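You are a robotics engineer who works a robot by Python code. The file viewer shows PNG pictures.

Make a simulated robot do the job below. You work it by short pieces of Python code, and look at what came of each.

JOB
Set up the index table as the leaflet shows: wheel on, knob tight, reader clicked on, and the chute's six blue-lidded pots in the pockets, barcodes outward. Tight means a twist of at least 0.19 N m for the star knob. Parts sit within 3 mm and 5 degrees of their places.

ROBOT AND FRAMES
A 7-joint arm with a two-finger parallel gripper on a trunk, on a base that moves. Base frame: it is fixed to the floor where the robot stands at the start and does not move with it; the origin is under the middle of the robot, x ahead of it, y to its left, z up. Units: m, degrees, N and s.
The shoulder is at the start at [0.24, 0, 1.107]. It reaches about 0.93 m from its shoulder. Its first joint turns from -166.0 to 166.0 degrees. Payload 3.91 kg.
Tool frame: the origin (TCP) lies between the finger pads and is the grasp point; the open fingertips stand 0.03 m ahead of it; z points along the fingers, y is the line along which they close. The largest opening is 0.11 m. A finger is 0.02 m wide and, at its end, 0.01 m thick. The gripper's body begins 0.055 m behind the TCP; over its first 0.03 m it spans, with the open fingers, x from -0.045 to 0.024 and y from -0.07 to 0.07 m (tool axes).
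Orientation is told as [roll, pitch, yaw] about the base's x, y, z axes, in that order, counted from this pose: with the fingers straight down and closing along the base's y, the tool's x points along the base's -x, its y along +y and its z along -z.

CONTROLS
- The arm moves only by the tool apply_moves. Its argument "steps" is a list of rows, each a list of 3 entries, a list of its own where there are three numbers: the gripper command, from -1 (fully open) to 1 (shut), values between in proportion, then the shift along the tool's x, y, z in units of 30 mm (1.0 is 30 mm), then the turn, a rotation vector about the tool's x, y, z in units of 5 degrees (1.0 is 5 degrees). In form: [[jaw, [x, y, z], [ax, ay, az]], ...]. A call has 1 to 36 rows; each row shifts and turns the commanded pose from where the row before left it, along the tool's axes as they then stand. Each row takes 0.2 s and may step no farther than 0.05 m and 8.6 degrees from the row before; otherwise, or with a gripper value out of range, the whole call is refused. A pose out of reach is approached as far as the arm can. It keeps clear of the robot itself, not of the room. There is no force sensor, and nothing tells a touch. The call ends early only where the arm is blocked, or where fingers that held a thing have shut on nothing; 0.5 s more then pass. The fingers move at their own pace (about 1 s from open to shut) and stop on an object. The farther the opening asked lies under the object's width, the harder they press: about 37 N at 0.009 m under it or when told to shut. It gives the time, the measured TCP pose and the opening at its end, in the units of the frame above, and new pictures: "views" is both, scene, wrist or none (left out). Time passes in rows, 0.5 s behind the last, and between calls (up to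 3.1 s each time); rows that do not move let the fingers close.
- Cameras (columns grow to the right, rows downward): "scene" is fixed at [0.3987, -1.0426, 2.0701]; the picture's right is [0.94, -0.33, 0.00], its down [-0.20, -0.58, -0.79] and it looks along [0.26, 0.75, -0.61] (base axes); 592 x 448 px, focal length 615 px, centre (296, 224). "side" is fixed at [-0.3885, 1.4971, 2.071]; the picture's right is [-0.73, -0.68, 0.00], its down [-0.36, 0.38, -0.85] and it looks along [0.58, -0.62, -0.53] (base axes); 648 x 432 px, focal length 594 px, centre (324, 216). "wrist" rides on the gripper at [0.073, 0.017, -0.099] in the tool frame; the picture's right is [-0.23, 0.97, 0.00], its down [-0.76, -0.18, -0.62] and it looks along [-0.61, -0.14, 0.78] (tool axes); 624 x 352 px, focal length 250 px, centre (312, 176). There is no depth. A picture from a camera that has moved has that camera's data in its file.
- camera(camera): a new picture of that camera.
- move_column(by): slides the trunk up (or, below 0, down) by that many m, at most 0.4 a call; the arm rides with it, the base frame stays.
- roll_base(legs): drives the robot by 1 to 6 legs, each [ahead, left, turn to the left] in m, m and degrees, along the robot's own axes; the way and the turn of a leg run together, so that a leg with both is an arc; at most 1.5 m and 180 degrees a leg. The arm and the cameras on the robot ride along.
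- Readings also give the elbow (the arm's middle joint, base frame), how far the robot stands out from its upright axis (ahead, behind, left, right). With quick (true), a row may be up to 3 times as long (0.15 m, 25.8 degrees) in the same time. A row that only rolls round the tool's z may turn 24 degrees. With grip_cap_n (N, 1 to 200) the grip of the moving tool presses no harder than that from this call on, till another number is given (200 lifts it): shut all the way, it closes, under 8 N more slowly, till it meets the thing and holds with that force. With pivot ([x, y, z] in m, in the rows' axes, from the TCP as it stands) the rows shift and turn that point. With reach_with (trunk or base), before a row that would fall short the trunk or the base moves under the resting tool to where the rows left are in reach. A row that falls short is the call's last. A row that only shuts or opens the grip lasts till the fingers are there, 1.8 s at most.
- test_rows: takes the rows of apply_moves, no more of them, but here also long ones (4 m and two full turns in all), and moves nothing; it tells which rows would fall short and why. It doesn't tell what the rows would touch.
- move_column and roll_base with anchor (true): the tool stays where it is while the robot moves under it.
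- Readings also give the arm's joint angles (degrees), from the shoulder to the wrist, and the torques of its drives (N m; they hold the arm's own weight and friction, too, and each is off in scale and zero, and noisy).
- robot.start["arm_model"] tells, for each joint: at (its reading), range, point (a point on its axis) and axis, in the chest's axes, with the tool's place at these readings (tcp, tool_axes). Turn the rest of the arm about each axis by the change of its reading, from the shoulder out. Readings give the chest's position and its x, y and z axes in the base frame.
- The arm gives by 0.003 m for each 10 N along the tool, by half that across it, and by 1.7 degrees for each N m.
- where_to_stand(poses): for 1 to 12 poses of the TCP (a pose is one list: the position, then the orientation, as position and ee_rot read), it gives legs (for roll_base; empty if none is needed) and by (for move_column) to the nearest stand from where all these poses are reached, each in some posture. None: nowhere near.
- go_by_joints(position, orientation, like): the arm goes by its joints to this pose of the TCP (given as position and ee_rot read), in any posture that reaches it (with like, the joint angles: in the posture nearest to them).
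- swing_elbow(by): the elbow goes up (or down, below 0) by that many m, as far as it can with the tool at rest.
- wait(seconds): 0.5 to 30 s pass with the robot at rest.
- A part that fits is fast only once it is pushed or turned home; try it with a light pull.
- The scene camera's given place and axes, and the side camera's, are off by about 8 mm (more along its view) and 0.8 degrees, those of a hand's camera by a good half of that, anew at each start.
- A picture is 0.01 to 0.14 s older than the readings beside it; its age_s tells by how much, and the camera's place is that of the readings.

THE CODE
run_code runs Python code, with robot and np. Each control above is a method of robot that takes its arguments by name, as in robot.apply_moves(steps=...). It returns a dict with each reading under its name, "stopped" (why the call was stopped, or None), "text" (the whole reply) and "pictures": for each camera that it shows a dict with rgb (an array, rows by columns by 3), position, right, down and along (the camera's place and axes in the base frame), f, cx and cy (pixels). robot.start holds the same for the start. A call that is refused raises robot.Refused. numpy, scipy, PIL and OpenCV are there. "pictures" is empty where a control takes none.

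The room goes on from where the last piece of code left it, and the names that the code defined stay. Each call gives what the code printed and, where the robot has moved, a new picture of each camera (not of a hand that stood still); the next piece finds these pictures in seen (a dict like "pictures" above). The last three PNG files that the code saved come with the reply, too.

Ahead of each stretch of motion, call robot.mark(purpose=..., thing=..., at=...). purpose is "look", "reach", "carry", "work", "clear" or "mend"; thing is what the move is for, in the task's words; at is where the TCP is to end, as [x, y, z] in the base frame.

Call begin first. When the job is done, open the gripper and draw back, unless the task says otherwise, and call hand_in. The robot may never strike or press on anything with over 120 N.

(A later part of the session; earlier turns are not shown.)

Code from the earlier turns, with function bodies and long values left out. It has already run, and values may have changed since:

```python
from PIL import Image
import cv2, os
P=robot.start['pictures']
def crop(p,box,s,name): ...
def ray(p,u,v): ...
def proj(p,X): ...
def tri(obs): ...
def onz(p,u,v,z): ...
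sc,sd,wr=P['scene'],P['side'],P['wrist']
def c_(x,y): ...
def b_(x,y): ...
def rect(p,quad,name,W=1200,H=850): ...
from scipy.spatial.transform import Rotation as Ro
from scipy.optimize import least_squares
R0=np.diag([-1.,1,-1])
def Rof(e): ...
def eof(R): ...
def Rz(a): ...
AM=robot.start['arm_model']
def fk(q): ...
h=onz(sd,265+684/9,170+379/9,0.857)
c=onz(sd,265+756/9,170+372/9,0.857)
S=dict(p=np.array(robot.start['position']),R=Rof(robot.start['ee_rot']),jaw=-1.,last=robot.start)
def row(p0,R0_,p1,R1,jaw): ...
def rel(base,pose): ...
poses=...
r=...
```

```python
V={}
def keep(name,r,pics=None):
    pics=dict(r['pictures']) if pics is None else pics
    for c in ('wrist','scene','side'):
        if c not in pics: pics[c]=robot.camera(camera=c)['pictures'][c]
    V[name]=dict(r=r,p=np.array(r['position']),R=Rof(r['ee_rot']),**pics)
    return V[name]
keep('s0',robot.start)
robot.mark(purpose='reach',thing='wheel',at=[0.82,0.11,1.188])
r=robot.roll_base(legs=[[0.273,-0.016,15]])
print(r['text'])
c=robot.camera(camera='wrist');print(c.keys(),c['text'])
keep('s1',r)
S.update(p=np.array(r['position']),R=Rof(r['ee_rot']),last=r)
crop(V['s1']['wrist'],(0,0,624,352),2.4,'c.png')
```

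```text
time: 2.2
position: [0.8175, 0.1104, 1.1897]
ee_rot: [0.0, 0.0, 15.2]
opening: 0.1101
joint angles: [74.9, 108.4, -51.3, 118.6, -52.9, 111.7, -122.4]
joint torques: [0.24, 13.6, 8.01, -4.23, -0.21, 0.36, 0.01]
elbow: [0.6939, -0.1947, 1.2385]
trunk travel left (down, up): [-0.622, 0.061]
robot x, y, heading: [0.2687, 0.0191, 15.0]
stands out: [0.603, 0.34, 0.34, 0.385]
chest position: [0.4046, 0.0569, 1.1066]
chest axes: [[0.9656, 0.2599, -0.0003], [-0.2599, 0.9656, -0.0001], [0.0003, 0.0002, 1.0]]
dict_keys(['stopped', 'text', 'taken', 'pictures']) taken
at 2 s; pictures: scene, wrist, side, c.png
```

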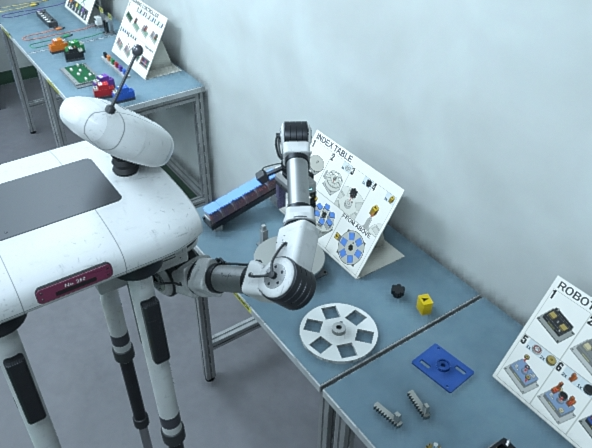

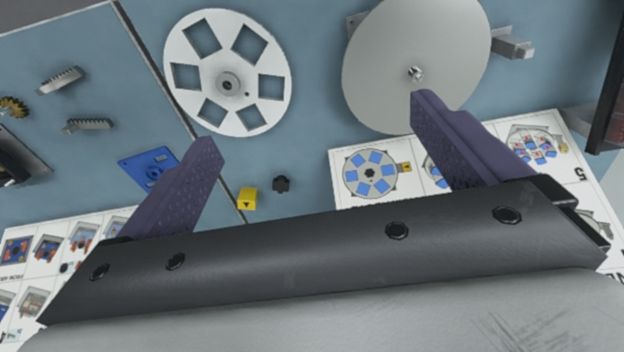

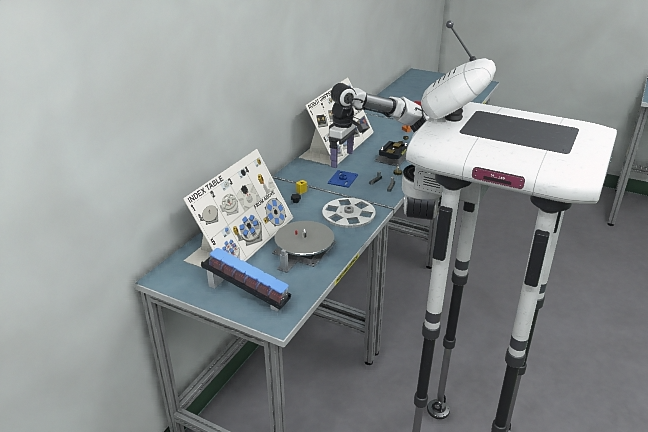

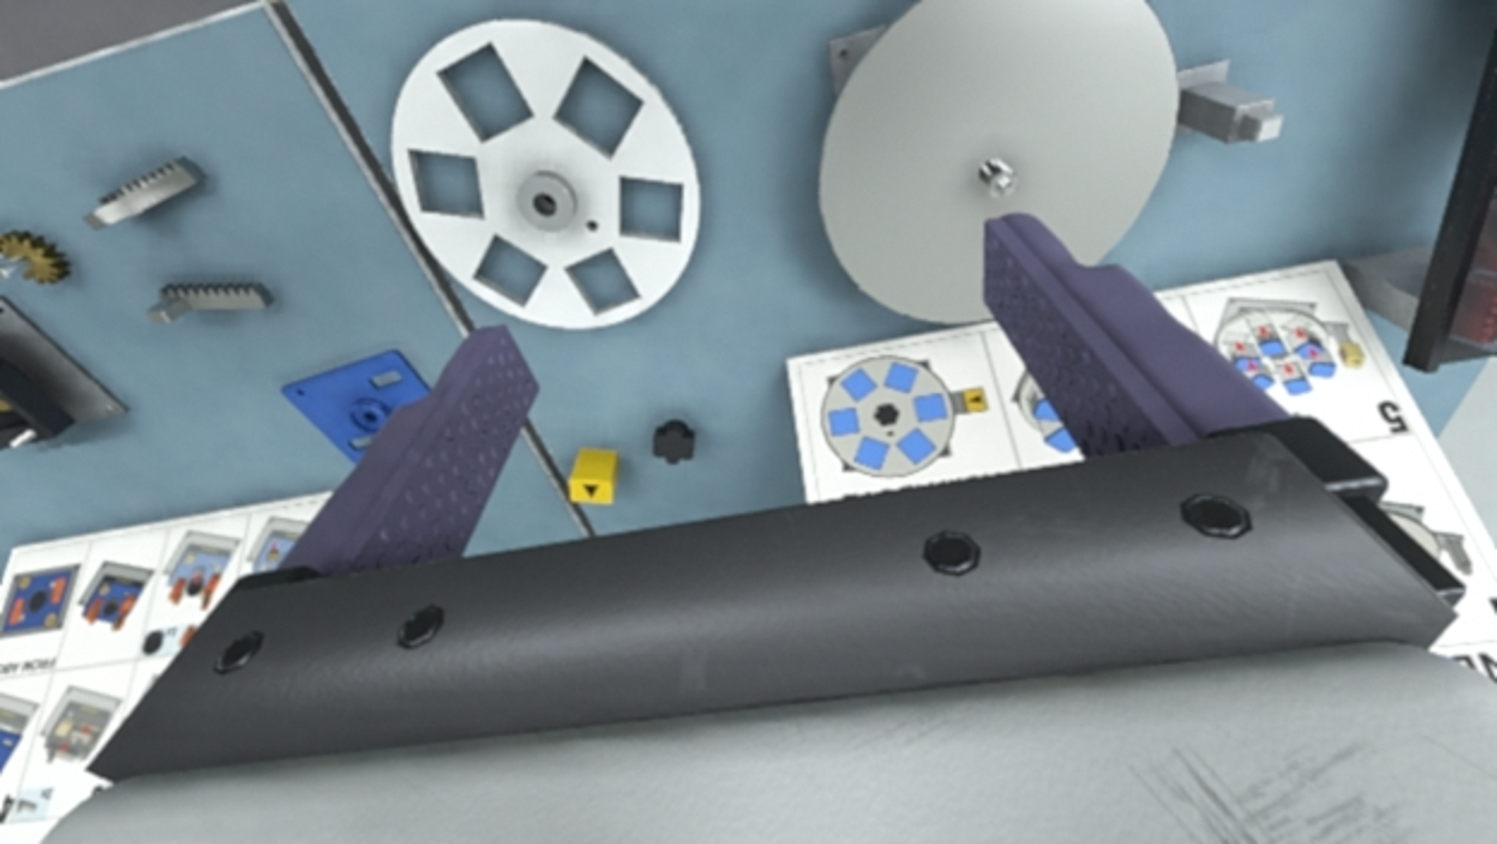

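```python
def camR(p): return np.stack([p['right'],p['down'],p['along']],1)
for n in V:
    v=V[n];w=v['wrist']
    print(n,v['R'].T@(w['position']-v['p']),(v['R'].T@camR(w)).T.ravel())
w=V['s1']['wrist'];v=V['s1']
for x in (0.01,-0.01):
    for y in (0.055,-0.055): print(x,y,proj(w,v['p']+v['R']@[x,y,0.03]))
print('hub',tri([(wr,270+353/4,790/4),(w,544/2.4,204/2.4)]))
print('post',tri([(wr,270+1356/4,587/4),(w,1268/2.4,126/2.4)]))
print('corner',tri([(wr,270+58/4,652/4),(w,280/2.4,0/2.4)]))
def grid(p,box,s,name,pts=None,step=10):
    im=np.array(Image.fromarray(p['rgb']).crop(box).resize((int((box[2]-box[0])*s),int((box[3]-box[1])*s)),Image.BICUBIC)).copy()
    for u in range((box[0]//step+1)*step,box[2],step):
        x=int((u-box[0])*s);cv2.line(im,(x,0),(x,8),(255,255,0),1);cv2.putText(im,str(u),(x-12,20),0,0.4,(255,255,0),1)
    for u in range((box[1]//step+1)*step,box[3],step):
        y=int((u-box[1])*s);cv2.line(im,(0,y),(8,y),(255,255,0),1);cv2.putText(im,str(u),(10,y+4),0,0.4,(255,255,0),1)
    if pts is not None:
        cols=[(255,0,0),(0,255,0),(255,0,255),(0,255,255)]
        for k,q in enumerate(pts):
            for a in np.reshape(q,(-1,2)):
                if np.all(np.abs(a)<5000): cv2.circle(im,(int((a[0]-box[0])*s),int((a[1]-box[1])*s)),2,cols[k%4],-1)
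    Image.fromarray(im).save(name)
grid(w,(150,0,310,220),5,'a.png')
grid(w,(325,0,545,210),5,'b.png')
```

```text
s0 [ 0.0721  0.0172 -0.1002] [-0.2273  0.9738  0.0004 -0.7614 -0.1774 -0.6235 -0.6071 -0.142   0.7818]
s1 [ 0.0716  0.017  -0.0981] [-0.2297  0.9732 -0.0007 -0.7614 -0.1801 -0.6227 -0.6062 -0.1425  0.7825]
0.01 0.055 [408.7153 100.7314]
0.01 -0.055 [217.248  142.2554]
-0.01 0.055 [408.5544 133.469 ]
-0.01 -0.055 [231.6179 168.6358]
hub (array([ 0.8863, -0.0257,  0.8759]), [0.0005363776937678728, 0.0005363776937678164])
post (array([0.8122, 0.396 , 0.929 ]), [0.00045086463329135386, 0.0004508646332913702])
corner (array([ 0.7785, -0.171 ,  0.845 ]), [0.002519655447264802, 0.002519655447264814])
at 2 s; pictures: a.png, b.png
```

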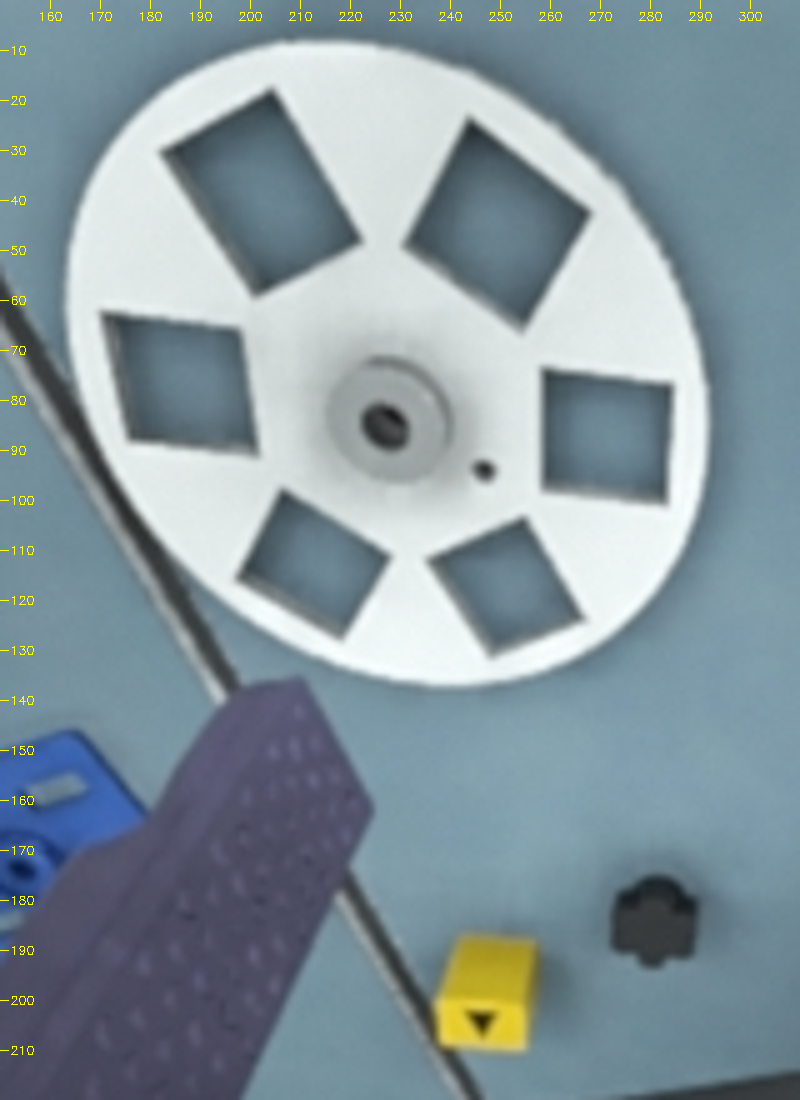

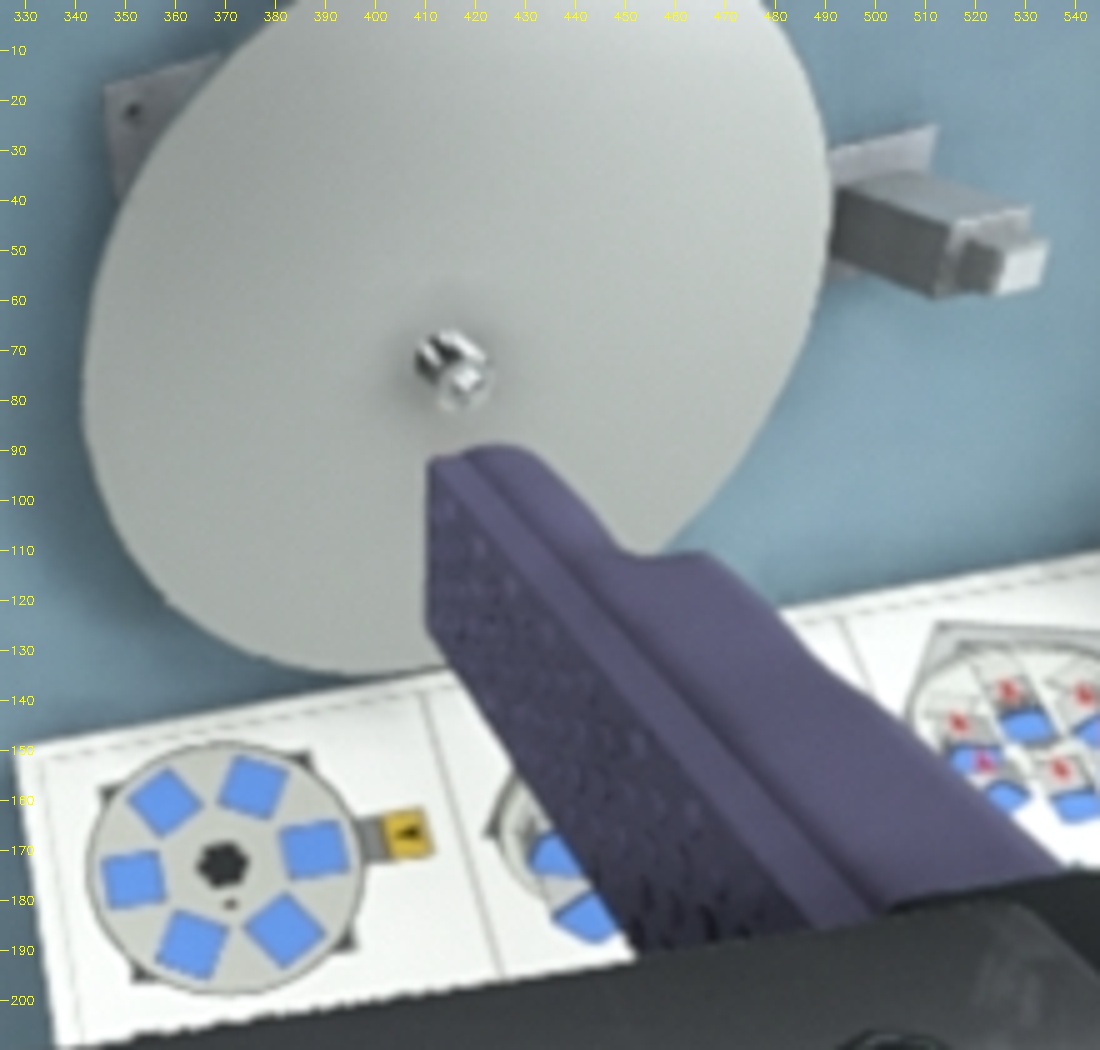

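```python
from scipy.interpolate import BSpline
S['q']=np.array([0.8175,0.1104,1.1888,0,0,15.15])
def curve(q0,wps,rnd=0.04):
    Q=[np.array(q0,float)]+[np.array(w,float) for w in wps]
    W=np.array([1,1,1,.003,.003,.003]+[0.0]*(len(q0)-6))
    out=[Q[0]]
    for i in range(1,len(Q)):
        a=out[-1]
        if i==len(Q)-1:
            out+= [a+(Q[i]-a)*t for t in np.linspace(0,1,60)[1:]]
        else:
            l0=np.linalg.norm((Q[i]-Q[i-1])*W);l1=np.linalg.norm((Q[i+1]-Q[i])*W)
            rr=rnd[i-1] if np.ndim(rnd) else rnd
            b=Q[i]+(Q[i-1]-Q[i])*min(rr/l0,0.5);c=Q[i]+(Q[i+1]-Q[i])*min(rr/l1,0.5)
            out+=[a+(b-a)*t for t in np.linspace(0,1,60)[1:]]
            out+=[(1-t)**2*b+2*t*(1-t)*Q[i]+t*t*c for t in np.linspace(0,1,30)[1:]]
    return np.array(out)
def plan(wps,jaw=None,v=0.04,w=8.3,rnd=0.04,a=0.016,vend=None,vstart=None):
    # waypoints: x,y,z,roll,pitch,yaw[,jaw]
    j=S['jaw'];ws=[]
    for x in wps:
        if len(x)==7: j=x[6]
        elif jaw is not None: j=jaw
        ws.append(list(x[:6])+[j])
    C=curve(list(S['q'])+[S['jaw']],ws,rnd)
    dp=np.linalg.norm(np.diff(C[:,:3],axis=0),axis=1)
    Rs=Ro.from_euler('xyz',C[:,3:6],degrees=True);da=np.degrees((Rs[:-1].inv()*Rs[1:]).magnitude())
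    ds=np.maximum(np.maximum(dp/v,da/w),1e-9);s=np.r_[0,np.cumsum(ds)];m=(s[1:]+s[:-1])/2
    acc=min(a/v,0.7)
    sp=np.minimum(1,np.minimum(np.sqrt(2*acc*m),np.sqrt(2*acc*(s[-1]-m))))
    sp=np.maximum(sp,0.05)
    L=np.cumsum(dp)
    if vend: sp=np.minimum(sp,np.sqrt((vend[1]/v)**2+2*acc*np.maximum(0,L[-1]-L-vend[0])/v))
    if vstart: sp=np.minimum(sp,np.sqrt((vstart[1]/v)**2+2*acc*np.maximum(0,L-vstart[0])/v))
    t=np.r_[0,np.cumsum(ds/sp)];n=max(1,int(np.ceil(t[-1]-1e-6)))
    tt=np.linspace(0,t[-1],n+1)[1:]
    return np.stack([np.interp(tt,t,C[:,k]) for k in range(7)],1)
def rows_of(T,q0):
    out=[];q=np.array(q0)
    for x in T:
        out.append(row(q[:3],Rof(q[3:6]),np.array(x[:3]),Rof(x[3:6]),x[6]));q=np.array(x[:6])
    return out
LOG=[]
def brief(r):
    print('t',r['time'],'pos',r['position'],r['ee_rot'],'open',r['opening'],'| cmd',np.round(S['q'],4),'| stop',r['stopped']);print('   j',r['joint angles'],'tau',r['joint torques'],'elb',r['elbow'],'chest z',r['chest position'][2])
def run(T,name=None,test=True,**kw):
    T=np.array(T,float)
    for i in range(0,len(T),36):
        c=T[i:i+36];st=rows_of(c,S['q'])
        if test:
            t=robot.test_rows(steps=st)
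            if 'every row is in reach' not in t['text']: raise RuntimeError(t['text'])
        r=robot.apply_moves(steps=st,**kw)
        S.update(q=c[-1,:6].copy(),jaw=float(c[-1,6]),last=r);LOG.append((S['q'].copy(),r))
        if r['stopped']: print(r['text']);raise RuntimeError('stopped')
    brief(r)
    if name: keep(name,r);V[name]['q']=S['q'].copy()
    return r
def jw(o): return 1-2*o/0.11
def go(wps,name=None,cap=None,**kw):
    return run(plan(wps,**kw),name,**({'grip_cap_n':cap} if cap else {}))
CT=np.array([0.072,0.017,-0.099]);CR=Ro.from_matrix(np.array([[-0.2285,0.9735,0],[-0.7614,-0.1787,-0.6231],[-0.6066,-0.1423,0.7821]]).T).as_matrix()
def camat(q):
    R=Rof(q[3:6]);M=R@CR
    return dict(position=np.array(q[:3])+R@CT,right=M[:,0],down=M[:,1],along=M[:,2],f=250.2,cx=312.,cy=176.)
for q in ([0.825,0.10,1.06,0,0,12],[0.83,0.09,1.08,0,0,8],[0.835,0.08,1.07,0,0,10]):
    print(q,proj(camat(q),[[0.847,0.261,0.895],[0.879,0.27,0.91],[0.886,-0.026,0.876],[0.812,0.396,0.929]]).round().tolist())
robot.mark(purpose='reach',thing='wheel',at=[0.886,-0.026,0.893])
go([[0.825,0.10,1.06,0,0,12]],'s2',jaw=jw(0.065))
crop(V['s2']['wrist'],(0,0,624,352),2.4,'c.png')
```

```text
[0.825, 0.1, 1.06, 0, 0, 12] [[465.0, 89.0], [469.0, 123.0], [210.0, 120.0], [658.0, 58.0]]
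[0.83, 0.09, 1.08, 0, 0, 8] [[472.0, 66.0], [478.0, 100.0], [227.0, 115.0], [668.0, 19.0]]
[0.835, 0.08, 1.07, 0, 0, 10] [[485.0, 69.0], [490.0, 104.0], [229.0, 111.0], [689.0, 28.0]]
t 3.8 pos [0.8262, 0.0986, 1.0607] [-0.2, 0.1, 12.2] open 0.0647 | cmd [ 0.825  0.1    1.06   0.     0.    12.   ] | stop None
   j [81.2, 103.8, -67.5, 131.2, -64.7, 97.3, -122.8] tau [0.33, 13.65, 8.58, -3.6, -0.32, 0.31, -0.07] elb [0.6721, -0.2187, 1.2082] chest z 1.1071
at 4 s; pictures: scene, wrist, side, c.png
```

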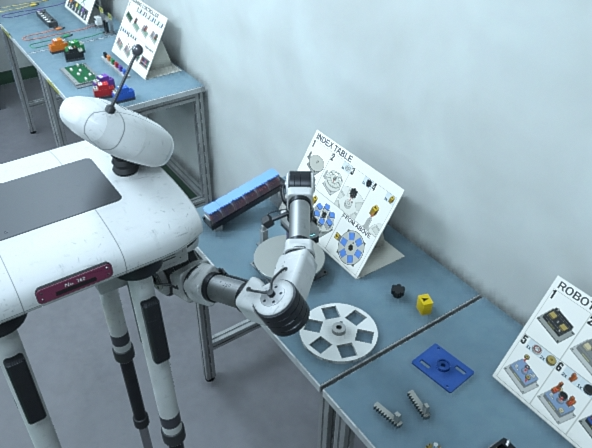

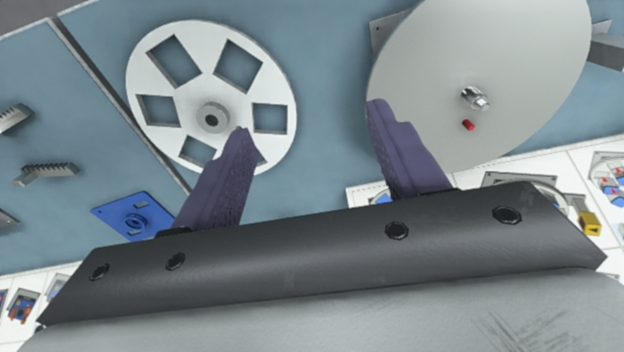

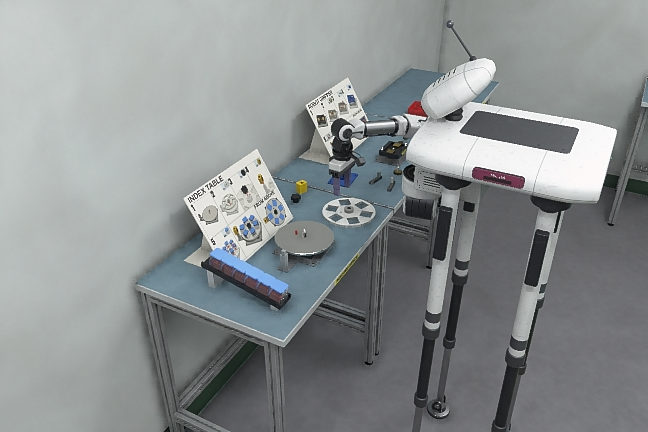

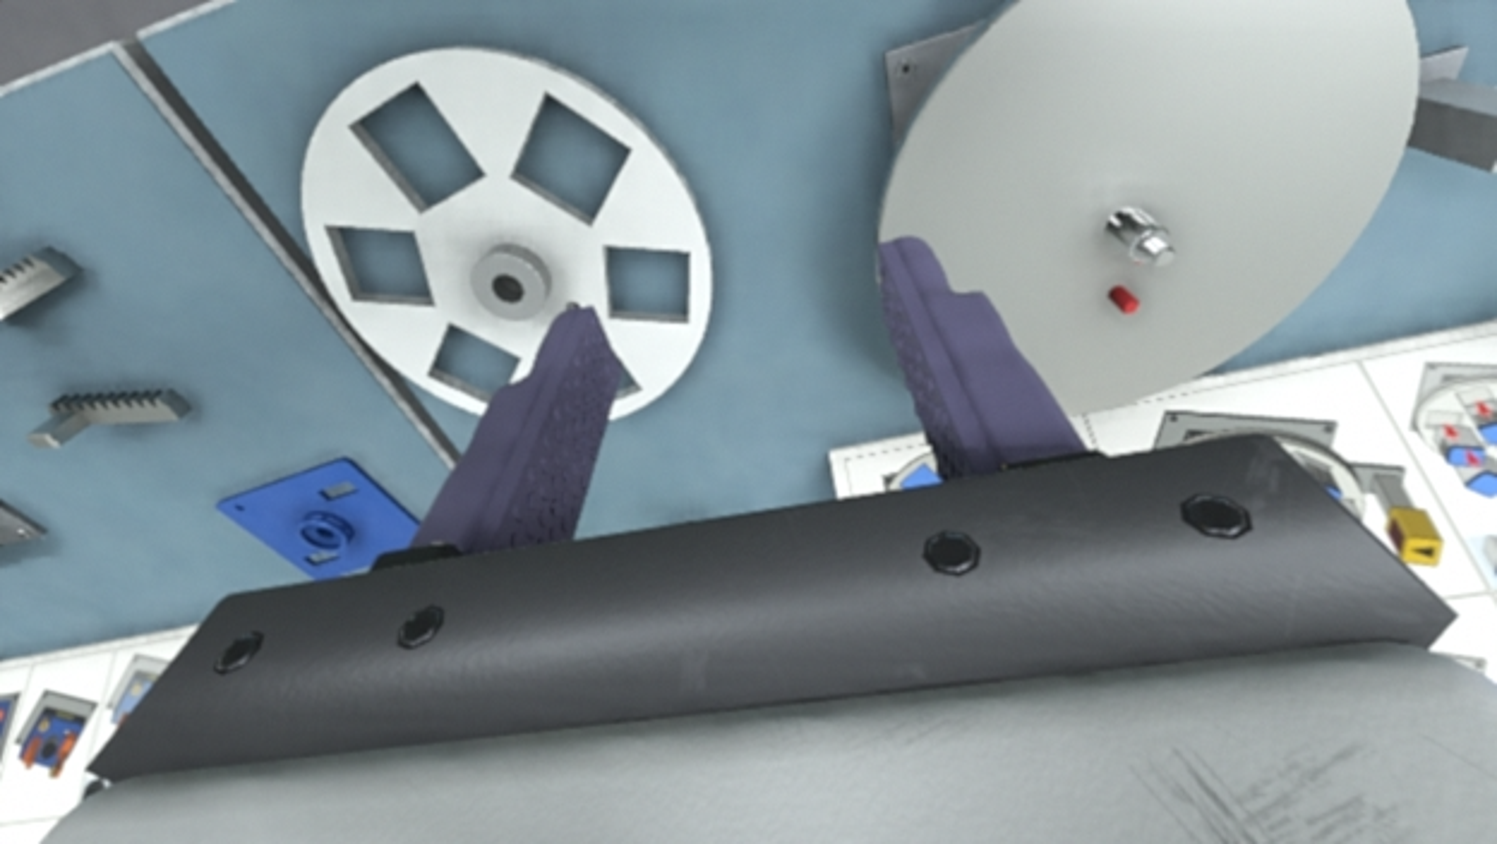

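```python
w=V['s1']['wrist']
pc=[(160,151),(273,88),(363,242),(256,299),(470,117),(592,212),(523,331),(402,246),(542,367),(675,383),(668,505),(541,491),(526,517),(586,620),(492,657),(427,560),(283,490),(392,556),(342,640),(236,578),(101,311),(243,329),(261,456),(128,439)]
X=np.array([onz(w,150+a/5,b/5,0.858) for a,b in pc]);c=X.mean(0);h=onz(w,150+484/5,470/5,0.858)
print(c,h-c,np.degrees(np.arctan2(*(h-c)[1::-1])))
for k in range(6):
    m=X[4*k:4*k+4].mean(0)-c;print(np.linalg.norm(m),np.degrees(np.arctan2(m[1],m[0])),np.linalg.norm(X[4*k:4*k+4]-np.roll(X[4*k:4*k+4],1,0),axis=1))
ang=np.degrees(np.arctan2(*(h-c)[1::-1]))
go([[0.887,-0.025,0.955,0,0,ang-180]],'s3')
crop(V['s3']['wrist'],(0,0,624,352),2.4,'c.png')
```

```text
[ 0.8884 -0.0264  0.858 ] [ 0.0189  0.0266 -0.    ] 54.66244189078819
0.07038923966066886 -154.87713941592145 [0.0449 0.0414 0.0443 0.0414]
0.07021817557025839 144.88212860220673 [0.0441 0.0418 0.0435 0.0425]
0.07032545867490642 84.74958755191753 [0.0425 0.044  0.0423 0.0446]
0.07045998351018425 24.945963122455662 [0.0417 0.0437 0.041  0.0433]
0.07011046224073389 -35.1778664352854 [0.0421 0.0413 0.0428 0.0417]
0.07016338497035507 -95.28368118032331 [0.0415 0.0445 0.0419 0.0444]
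t 8.1 pos [0.8886, -0.0257, 0.9553] [0.0, 0.0, -125.5] open 0.0647 | cmd [   0.887    -0.025     0.955     0.        0.     -125.3376] | stop None
   j [93.2, 108.4, -91.1, 123.1, -75.0, 79.1, -11.2] tau [0.11, 14.6, 9.79, -2.15, -0.3, 0.32, 0.01] elb [0.6075, -0.2464, 1.219] chest z 1.1061
at 8 s; pictures: scene, wrist, side, c.png
```

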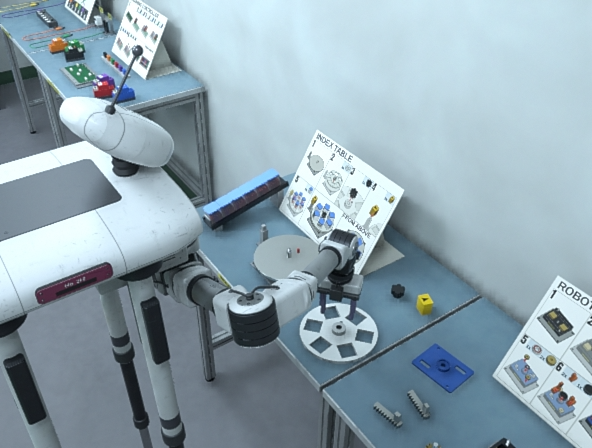

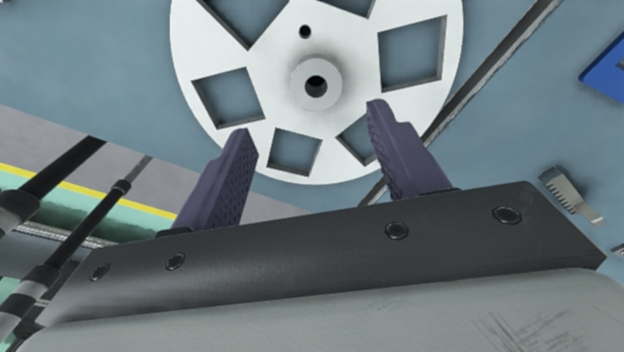

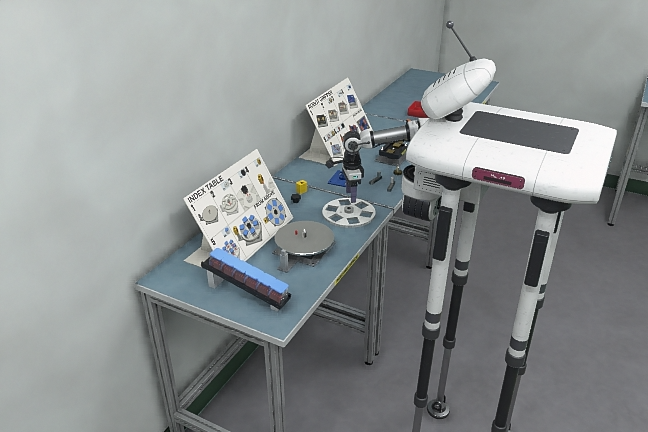

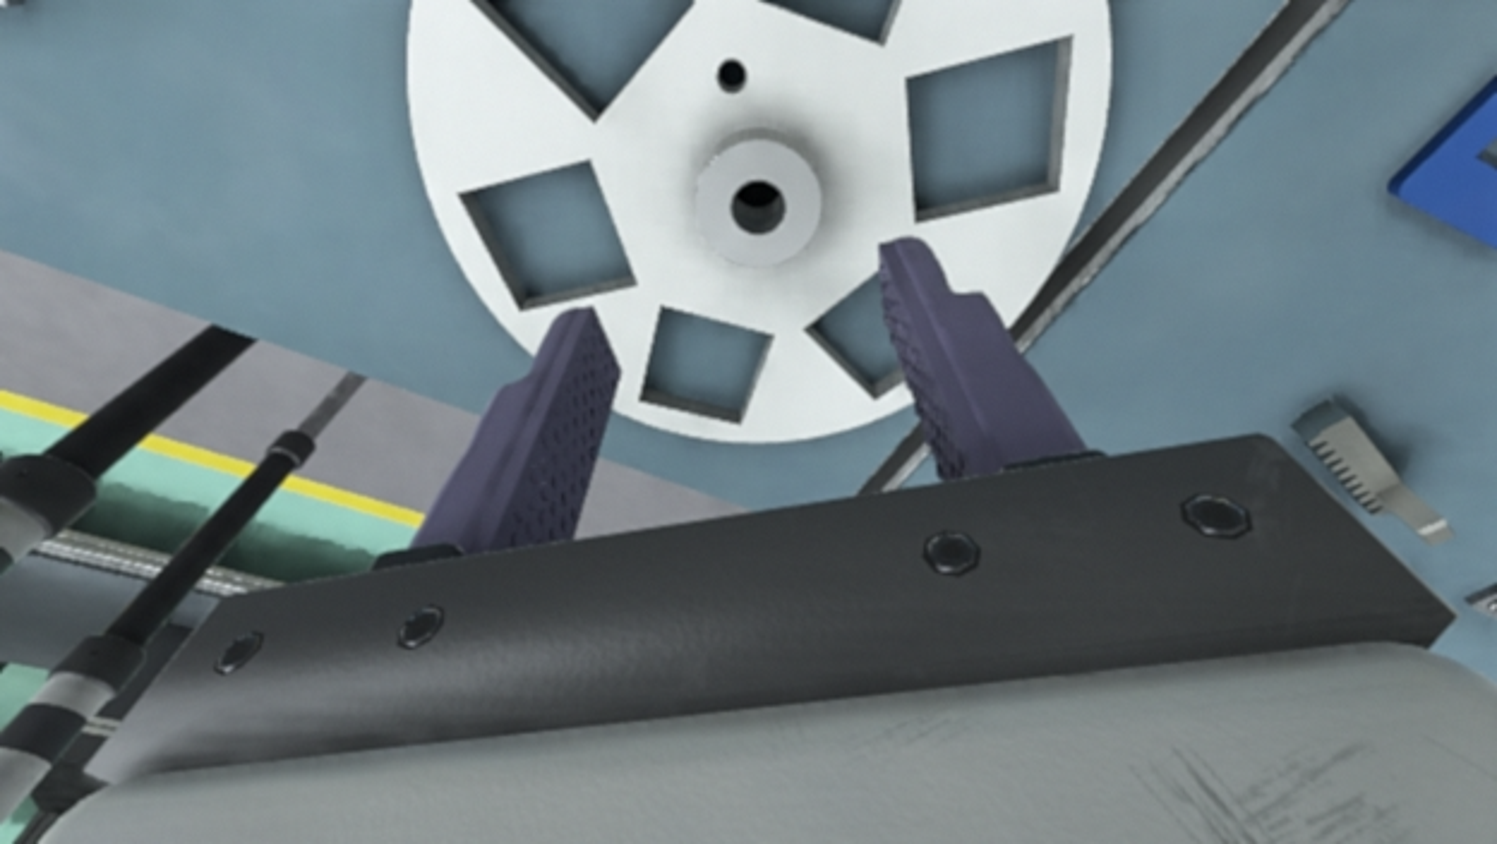

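```python
from scipy.ndimage import map_coordinates, gaussian_filter, binary_dilation
PAR={};PRI={}
def par(n,v,sig=None):
    PAR[n]=np.atleast_1d(np.array(v,float)).copy()
    if sig is not None: PRI[n]=(PAR[n].copy(),np.ones_like(PAR[n])*sig)
def rv(a): return Ro.from_rotvec(a,degrees=True).as_matrix()
par('wc',np.zeros(6),np.array([.004]*3+[.45]*3));par('wk',[0,0],np.array([.004,.02]))
for c in ('scene','side'):
    par(c,np.zeros(6),np.array([.008,.008,.015]+[.8]*3));par(c+'k',[0,0],np.array([.005,.03]))
for c in ('wrist','scene','side'): par(c+'b',[0.2],0.3)
def addview(n):
    v=V[n];w=v['wrist'];Rc=Ro.from_matrix(camR(w)).as_matrix()@CR.T;pc=w['position']-Rc@CT
    v['p0']=(pc+v['p'])/2;v['R0']=Ro.from_matrix([Rc,v['R']]).mean().as_matrix()
    par('v'+n,np.zeros(6),np.array([.0006]*3+[.1]*3))
    im=w['rgb'].astype(int)
    m=(im[...,2]>im[...,1]+8)&(im[...,0]>im[...,1]-3)&(im[...,2]>im[...,0]+3)
    m=cv2.morphologyEx(m.astype(np.uint8),cv2.MORPH_OPEN,np.ones((3,3)))>0
    yy,xx=np.mgrid[:352,:624];m|=(yy>256-0.156*xx)&(xx>30)&(xx<612)
    w['mask']=binary_dilation(m,iterations=4)
    return pc,eof(Rc)
for n in V: print(n,*addview(n),V[n]['p'],eof(V[n]['R']),V[n].get('q'))
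def tool(A,n):
    d=A['v'+n];return V[n]['p0']+d[:3],rv(d[3:])@V[n]['R0']
def cam(A,n,c):
    if c=='wrist':
        p,R=tool(A,n) if n is not None else (np.zeros(3),np.eye(3))
        return dict(o=p+R@(CT+A['wc'][:3]),M=R@CR@rv(A['wc'][3:]),f=250.2*(1+A['wk'][0]),k=A['wk'][1],c=np.array([312.,176]))
    p=P[c];M=Ro.from_matrix(camR(p)).as_matrix()
    return dict(o=p['position']+M@A[c][:3],M=M@rv(A[c][3:]),f=p['f']*(1+A[c+'k'][0]),k=A[c+'k'][1],c=np.array([p['cx'],p['cy']]))
def pj(C,X):
    d=(np.asarray(X,float)-C['o'])@C['M'];x=d[...,:2]/np.maximum(d[...,2:],1e-3)
    return C['c']+C['f']*x*(1+C['k']*np.minimum((x**2).sum(-1,keepdims=True),3))
def ry(C,u,v):
    x0=(np.array([u,v])-C['c'])/C['f'];x=x0.copy()
    for _ in range(8): x=x0/(1+C['k']*(x@x))
    d=C['M']@np.r_[x,1];return d/np.linalg.norm(d)
def oz(C,u,v,z):
    d=ry(C,u,v);return C['o']+d*(z-C['o'][2])/d[2]
def tri2(obs):
    A=np.zeros((3,3));b=np.zeros(3);rs=[]
    for n,c,u,v in obs:
        C=cam(PAR,n,c);d=ry(C,u,v);w=1 if c=='wrist' else .15;M=w*(np.eye(3)-np.outer(d,d));A+=M;b+=M@C['o'];rs.append((C['o'],d))
    X=np.linalg.solve(A,b);return X,np.array([np.linalg.norm(np.cross(X-o,d)) for o,d in rs])
def circ(c,r,n,sg=1):
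    t=np.linspace(0,2*np.pi,n,endpoint=False);u=np.stack([np.cos(t),np.sin(t),0*t],1)
    return np.array(c)+r*u,sg*u   # points, direction toward the dark side
def cat(L): return np.concatenate([a for a,b in L]),np.concatenate([b for a,b in L])
def seg(a,b,nrm,n=6,m=0.15):
    t=np.linspace(m,1-m,n)[:,None];return np.array(a)*(1-t)+np.array(b)*t,np.tile(np.array(nrm,float),(n,1))
par('wg',[0.104,0.0485,0.092,0.0212,0.018,0.0075,0.0326,0.0037],0.005) # R,rin,rout,hw,hubH,bore,hole_r,holeR
def wheel_local(A,small=True):
    R,ri,ro,hw,hh,br,hr,hR=A['wg'];L=[circ([0,0,0],R,120)]
    p,nn=cat([seg([ri,-hw,0],[ri,hw,0],[1,0,0]),seg([ro,-hw,0],[ro,hw,0],[-1,0,0]),seg([ri,hw,0],[ro,hw,0],[0,-1,0]),seg([ri,-hw,0],[ro,-hw,0],[0,1,0])])
    for k in range(6):
        a=np.radians(30+60*k);M=np.array([[np.cos(a),-np.sin(a),0],[np.sin(a),np.cos(a),0],[0,0,1]]);L.append((p@M.T,nn@M.T))
    if small: L+=[circ([0,0,hh],br,24,-1),circ([hr,0,0],hR,12,-1)]
    return cat(L)
def place(pn,p,R): return pn[0]@R.T+p,pn[1]@R.T
par('w0',[0.8884,-0.0264,0.858,54.8]);par('pl',[0.848,0.261,0.893,0.108])
def f_w0(A): return place(wheel_local(A),A['w0'][:3],Rz(A['w0'][3]))
def f_w0b(A): return place(wheel_local(A,False),A['w0'][:3],Rz(A['w0'][3]))
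def f_pl(A): return circ(A['pl'][:3],A['pl'][3],120)
CH=dict(lum=lambda im:im.mean(2),rb=lambda im:2*(im[...,0]-im[...,2])+0.0*im[...,1],red=lambda im:im[...,0])
E={};PT={}
def edge(key,n,c,f,ch='lum',sil=False,thr=8,sig=0.35): E[key]=dict(n=n,c=c,f=f,ch=ch,sil=sil,thr=thr,sig=sig)
def measure(e,rng):
    pic=V[e['n']][e['c']];g=gaussian_filter(CH[e['ch']](pic['rgb'].astype(float)),0.5)
    C=cam(PAR,e['n'],e['c']);F=e['f'](PAR);X,N=F[:2];u=pj(C,X)
    Tn=F[2] if len(F)>2 else np.cross(N,[0,0,1]);t=pj(C,X+1e-4*Tn)-u;nn=np.stack([t[:,1],-t[:,0]],1);nn/=np.linalg.norm(nn,axis=1,keepdims=True)+1e-12
    nn*=np.sign(((pj(C,X+1e-4*N)-u)*nn).sum(1))[:,None]
    s=np.arange(-rng-.5,rng+.51,0.1);Q=u[:,None]+s[None,:,None]*nn[:,None]
    pr=map_coordinates(g,[Q[...,1]-.5,Q[...,0]-.5],order=3,mode='nearest');d=pr[:,:-10]-pr[:,10:];ss=s[5:-5]
    i=d.argmax(1);m=u+ss[i][:,None]*nn;H,W=g.shape
    ok=(d.max(1)>e['thr'])&(i>0)&(i<len(ss)-1)&(m[:,0]>3)&(m[:,0]<W-3)&(m[:,1]>3)&(m[:,1]<H-3)
    if 'mask' in pic: ok&=~pic['mask'][np.clip(m[:,1].astype(int),0,H-1),np.clip(m[:,0].astype(int),0,W-1)]
    if e['sil']: vv=C['o']-X;ok&=(vv*N).sum(1)/np.linalg.norm(vv,axis=1)<0.03
    if 'sel' in e: ok&=e['sel'](X,m)
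    e.update(ok=ok,m=m[ok],nn=nn[ok])
def eres(A,e):
    X=e['f'](A)[0][e['ok']];return ((pj(cam(A,e['n'],e['c']),X)-e['m'])*e['nn']).sum(1)+A[e['c']+'b'][0]
def solve(free,ek=None,pk=None,rngs=(3,1.5),show=True):
    ek=list(E) if ek is None else ek;pk=list(PT) if pk is None else pk
    def un(x):
        A=dict(PAR);i=0
        for k in free: A[k]=x[i:i+len(PAR[k])];i+=len(PAR[k])
        return A
    def fun(x):
        A=un(x);r=[eres(A,E[k])/E[k]['sig'] for k in ek]
        r=[np.sign(a)*np.sqrt(np.log1p(a*a)) for a in r]
        for k in pk:
            n,c,f,uv,sg=PT[k];r.append(((pj(cam(A,n,c),f(A))-uv)/sg).ravel())
        r+=[(A[k]-PRI[k][0])/PRI[k][1] for k in free if k in PRI]
        return np.concatenate(r)
    for rng in rngs:
        for k in ek: measure(E[k],rng)
        s=least_squares(fun,np.concatenate([PAR[k] for k in free]),x_scale='jac',max_nfev=15)
        PAR.update({k:v.copy() for k,v in un(s.x).items()})
    sdv=un(np.sqrt(np.abs(np.diag(np.linalg.pinv(s.jac.T@s.jac,rcond=1e-18)))))
    if show:
        for k in free: print(k,PAR[k],'+-',sdv[k])
        print({k:(int(E[k]['ok'].sum()),round(float(np.median(np.abs(eres(PAR,E[k]))))*1.48,2)) for k in ek if E[k]['ok'].any()})
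        print({k:round(float(np.abs(pj(cam(PAR,PT[k][0],PT[k][1]),PT[k][2](PAR))-PT[k][3]).max()),2) for k in pk})
hubf=lambda A:A['w0'][:3]+[0,0,A['wg'][4]]
holef=lambda A:A['w0'][:3]+Rz(A['w0'][3])@[A['wg'][6],0,0]
PT['h0']=('s0','wrist',hubf,np.array([270+353/4,790/4]),.7);PT['h1']=('s1','wrist',hubf,np.array([150+385/5,427/5]),.7)
PT['h2']=('s2','wrist',hubf,np.array([507,289])/2.4,.7);PT['h3']=('s3','wrist',hubf,np.array([757,207])/2.4,.7)
PT['o0']=('s0','wrist',holef,np.array([270+400/4,788/4]),.7);PT['o1']=('s1','wrist',holef,np.array([150+484/5,470/5]),.7);PT['o3']=('s3','wrist',holef,np.array([731,76])/2.4,.7)
PT['hsc']=('s0','scene',hubf,np.array([290+339/7,230+679/7]),.5);PT['hsd']=('s0','side',hubf,np.array([265+758/9,170+342/9]),.5)
par('sh',[0.927]);shf=lambda A:np.r_[A['pl'][:2],A['sh']]
PT['t1']=('s1','wrist',shf,np.array([325+472/5,390/5]),1.5);PT['t2']=('s2','wrist',shf,np.array([1163,254])/2.4,1.5)
PT['tsc']=('s0','scene',shf,np.array([200+356/4,160+354/4]),.7);PT['tsd']=('s0','side',shf,np.array([265+355/9,170+535/9]),.7)
par('post',[0.8122,0.396,0.929]);pof=lambda A:A['post']
PT['p0']=('s0','wrist',pof,np.array([270+1357/4,587/4]),.7);PT['p1']=('s1','wrist',pof,np.array([325+1021/5,266/5]),.7)
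PT['psc']=('s0','scene',pof,np.array([200+254/4,160+260/4]),.7);PT['psd']=('s0','side',pof,np.array([190+93.3,235+15.5]),.7)
par('ft',[0.01,0.03],np.array([.001,.0007]))
def ftf(o): return lambda A:np.array([[A['ft'][0],o/2,A['ft'][1]],[-A['ft'][0],o/2,A['ft'][1]],[A['ft'][0],-o/2,A['ft'][1]],[-A['ft'][0],-o/2,A['ft'][1]]])
PT['f1']=(None,'wrist',ftf(0.1101),np.array([[325+427/5,458/5],[325+426/5,630/5],[150+302/5,677/5],[150+375/5,808/5]]),1.0)
ALL=lambda:list(PAR)
solve(['wc','scene','side','w0','pl','sh','post','ft'],ek=[],rngs=(1,))
for n in ('s0','s1','s2','s3'): edge('w'+n,n,'wrist',f_w0 if n!='s0' else f_w0b)
for n in ('s0','s1','s2'): edge('pl'+n,n,'wrist',f_pl,'red',True,5)
for c in ('scene','side'): edge('w'+c,'s0',c,f_w0b);edge('pl'+c,'s0',c,f_pl,'red',True,5)
import time;t=time.time()
solve(ALL(),rngs=(5,3,1.5));print(time.time()-t)
def show(keys,box,s,name):
    e=E[keys[0]];C=cam(PAR,e['n'],e['c'])
    grid(V[e['n']][e['c']],box,s,name,[np.concatenate([pj(C,E[k]['f'](PAR)[0]) for k in keys]),np.concatenate([E[k]['m'] for k in keys])],step=20)
show(['ws2','pls2'],(100,0,624,220),3,'a.png');show(['ws3'],(150,0,480,200),4,'b.png')
```

```text
s0 [ 0.5532 -0.0552  1.1894] [-0.0309 -0.0225  0.0711] [ 0.5532 -0.0554  1.1882] [0. 0. 0.] None
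s1 [0.8179 0.1104 1.1888] [ 0.0435  0.0194 15.1278] [0.8175 0.1104 1.1897] [ 0.   0.  15.2] None
s2 [0.8262 0.1003 1.0615] [-0.1776  0.2005 12.2162] [0.8262 0.0986 1.0607] [-0.2  0.1 12.2] [ 0.825  0.1    1.06   0.     0.    12.   ]
s3 [ 0.8898 -0.0235  0.9552] [  -0.007     0.0245 -125.3398] [ 0.8886 -0.0257  0.9553] [   0.     0.  -125.5] [   0.887    -0.025     0.955     0.        0.     -125.3376]
wc [-0.0063 -0.0002  0.0039 -0.2787  0.2085 -0.1513] +- [0.0006 0.0005 0.0009 0.1772 0.1172 0.1387]
scene [ 0.0028 -0.0009 -0.0067  0.3386  0.3948 -0.479 ] +- [0.0075 0.0075 0.0101 0.2426 0.239  0.3912]
side [ 0.001  -0.0003  0.0021  0.0025  0.1024 -0.0459] +- [0.0075 0.0076 0.0138 0.2024 0.1969 0.5466]
w0 [ 0.8965 -0.0238  0.8548 54.8185] +- [0.0004 0.0005 0.0018 1.0875]
pl [    0.8567     0.264  22818.604  17883.3729] +- [    0.0014     0.0018 13026.6392 13026.6392]
sh [0.9283] +- [0.0028]
post [0.8199 0.4002 0.9248] +- [0.0013 0.0018 0.0024]
ft [0.0097 0.0299] +- [0.0003 0.0007]
{}
{'h0': 0.57, 'h1': 0.31, 'h2': 0.59, 'h3': 0.64, 'o0': 0.51, 'o1': 0.44, 'o3': 0.44, 'hsc': 0.13, 'hsd': 0.06, 't1': 0.69, 't2': 0.83, 'tsc': 0.14, 'tsd': 0.14, 'p0': 0.28, 'p1': 0.26, 'psc': 0.23, 'psd': 0.2, 'f1': 0.51}
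wc [-0.0059  0.0002  0.004  -0.4075  0.0818 -0.1338] +- [0.0004 0.0003 0.0009 0.0756 0.0929 0.1109]
wk [-0.0008 -0.0003] +- [0.0023 0.0015]
scene [-0.0017 -0.0022 -0.0105  0.3474  0.5501 -0.2312] +- [0.0045 0.004  0.0079 0.1341 0.1583 0.1354]
scenek [-0.0017  0.0013] +- [0.0044 0.0256]
side [ 0.0033 -0.0022  0.0009 -0.0269  0.0605  0.2553] +- [0.0059 0.0046 0.0101 0.1137 0.1472 0.1406]
sidek [ 0.0003 -0.0004] +- [0.0041 0.03  ]
wristb [0.3378] +- [0.0349]
sceneb [0.2202] +- [0.0292]
sideb [0.0908] +- [0.0268]
vs0 [-0.0001  0.0001  0.0001  0.0161 -0.0085  0.0123] +- [0.0005 0.0005 0.0005 0.0811 0.0796 0.0769]
vs1 [ 0.0001 -0.0004 -0.0002  0.0091 -0.0245 -0.0539] +- [0.0005 0.0004 0.0004 0.0726 0.075  0.0652]
vs2 [-0.0002  0.0003 -0.0004  0.0319  0.0336  0.0157] +- [0.0004 0.0004 0.0004 0.0725 0.0738 0.0661]
vs3 [0.0002 0.0001 0.0004 0.0329 0.0472 0.0247] +- [0.0005 0.0005 0.0004 0.0722 0.0721 0.0628]
wg [0.1039 0.0473 0.0926 0.0216 0.0141 0.0082 0.0329 0.0042] +- [0.0003 0.0001 0.0002 0.0001 0.0002 0.0001 0.0001 0.0001]
w0 [ 0.8967 -0.0242  0.8584 54.8622] +- [0.0005 0.0004 0.0011 0.1319]
pl [        0.8565         0.2633 -12865589.5132 -10508654.0037] +- [   0.0013    0.0016 1179.9783 1179.9783]
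sh [0.9297] +- [0.0023]
post [0.8207 0.3992 0.9254] +- [0.0012 0.0017 0.0019]
ft [0.0097 0.0299] +- [0.0003 0.0007]
{'ws0': (143, 0.1), 'ws1': (300, 0.09), 'ws2': (247, 0.09), 'ws3': (199, 0.08), 'wscene': (264, 0.12), 'wside': (263, 0.14)}
{'h0': 0.25, 'h1': 0.23, 'h2': 0.49, 'h3': 0.72, 'o0': 0.26, 'o1': 0.26, 'o3': 0.54, 'hsc': 0.52, 'hsd': 0.24, 't1': 0.8, 't2': 0.38, 'tsc': 0.14, 'tsd': 0.23, 'p0': 0.15, 'p1': 0.1, 'psc': 0.62, 'psd': 0.16, 'f1': 0.65}
5.445437669754028
at 8 s; pictures: a.png, b.png
```

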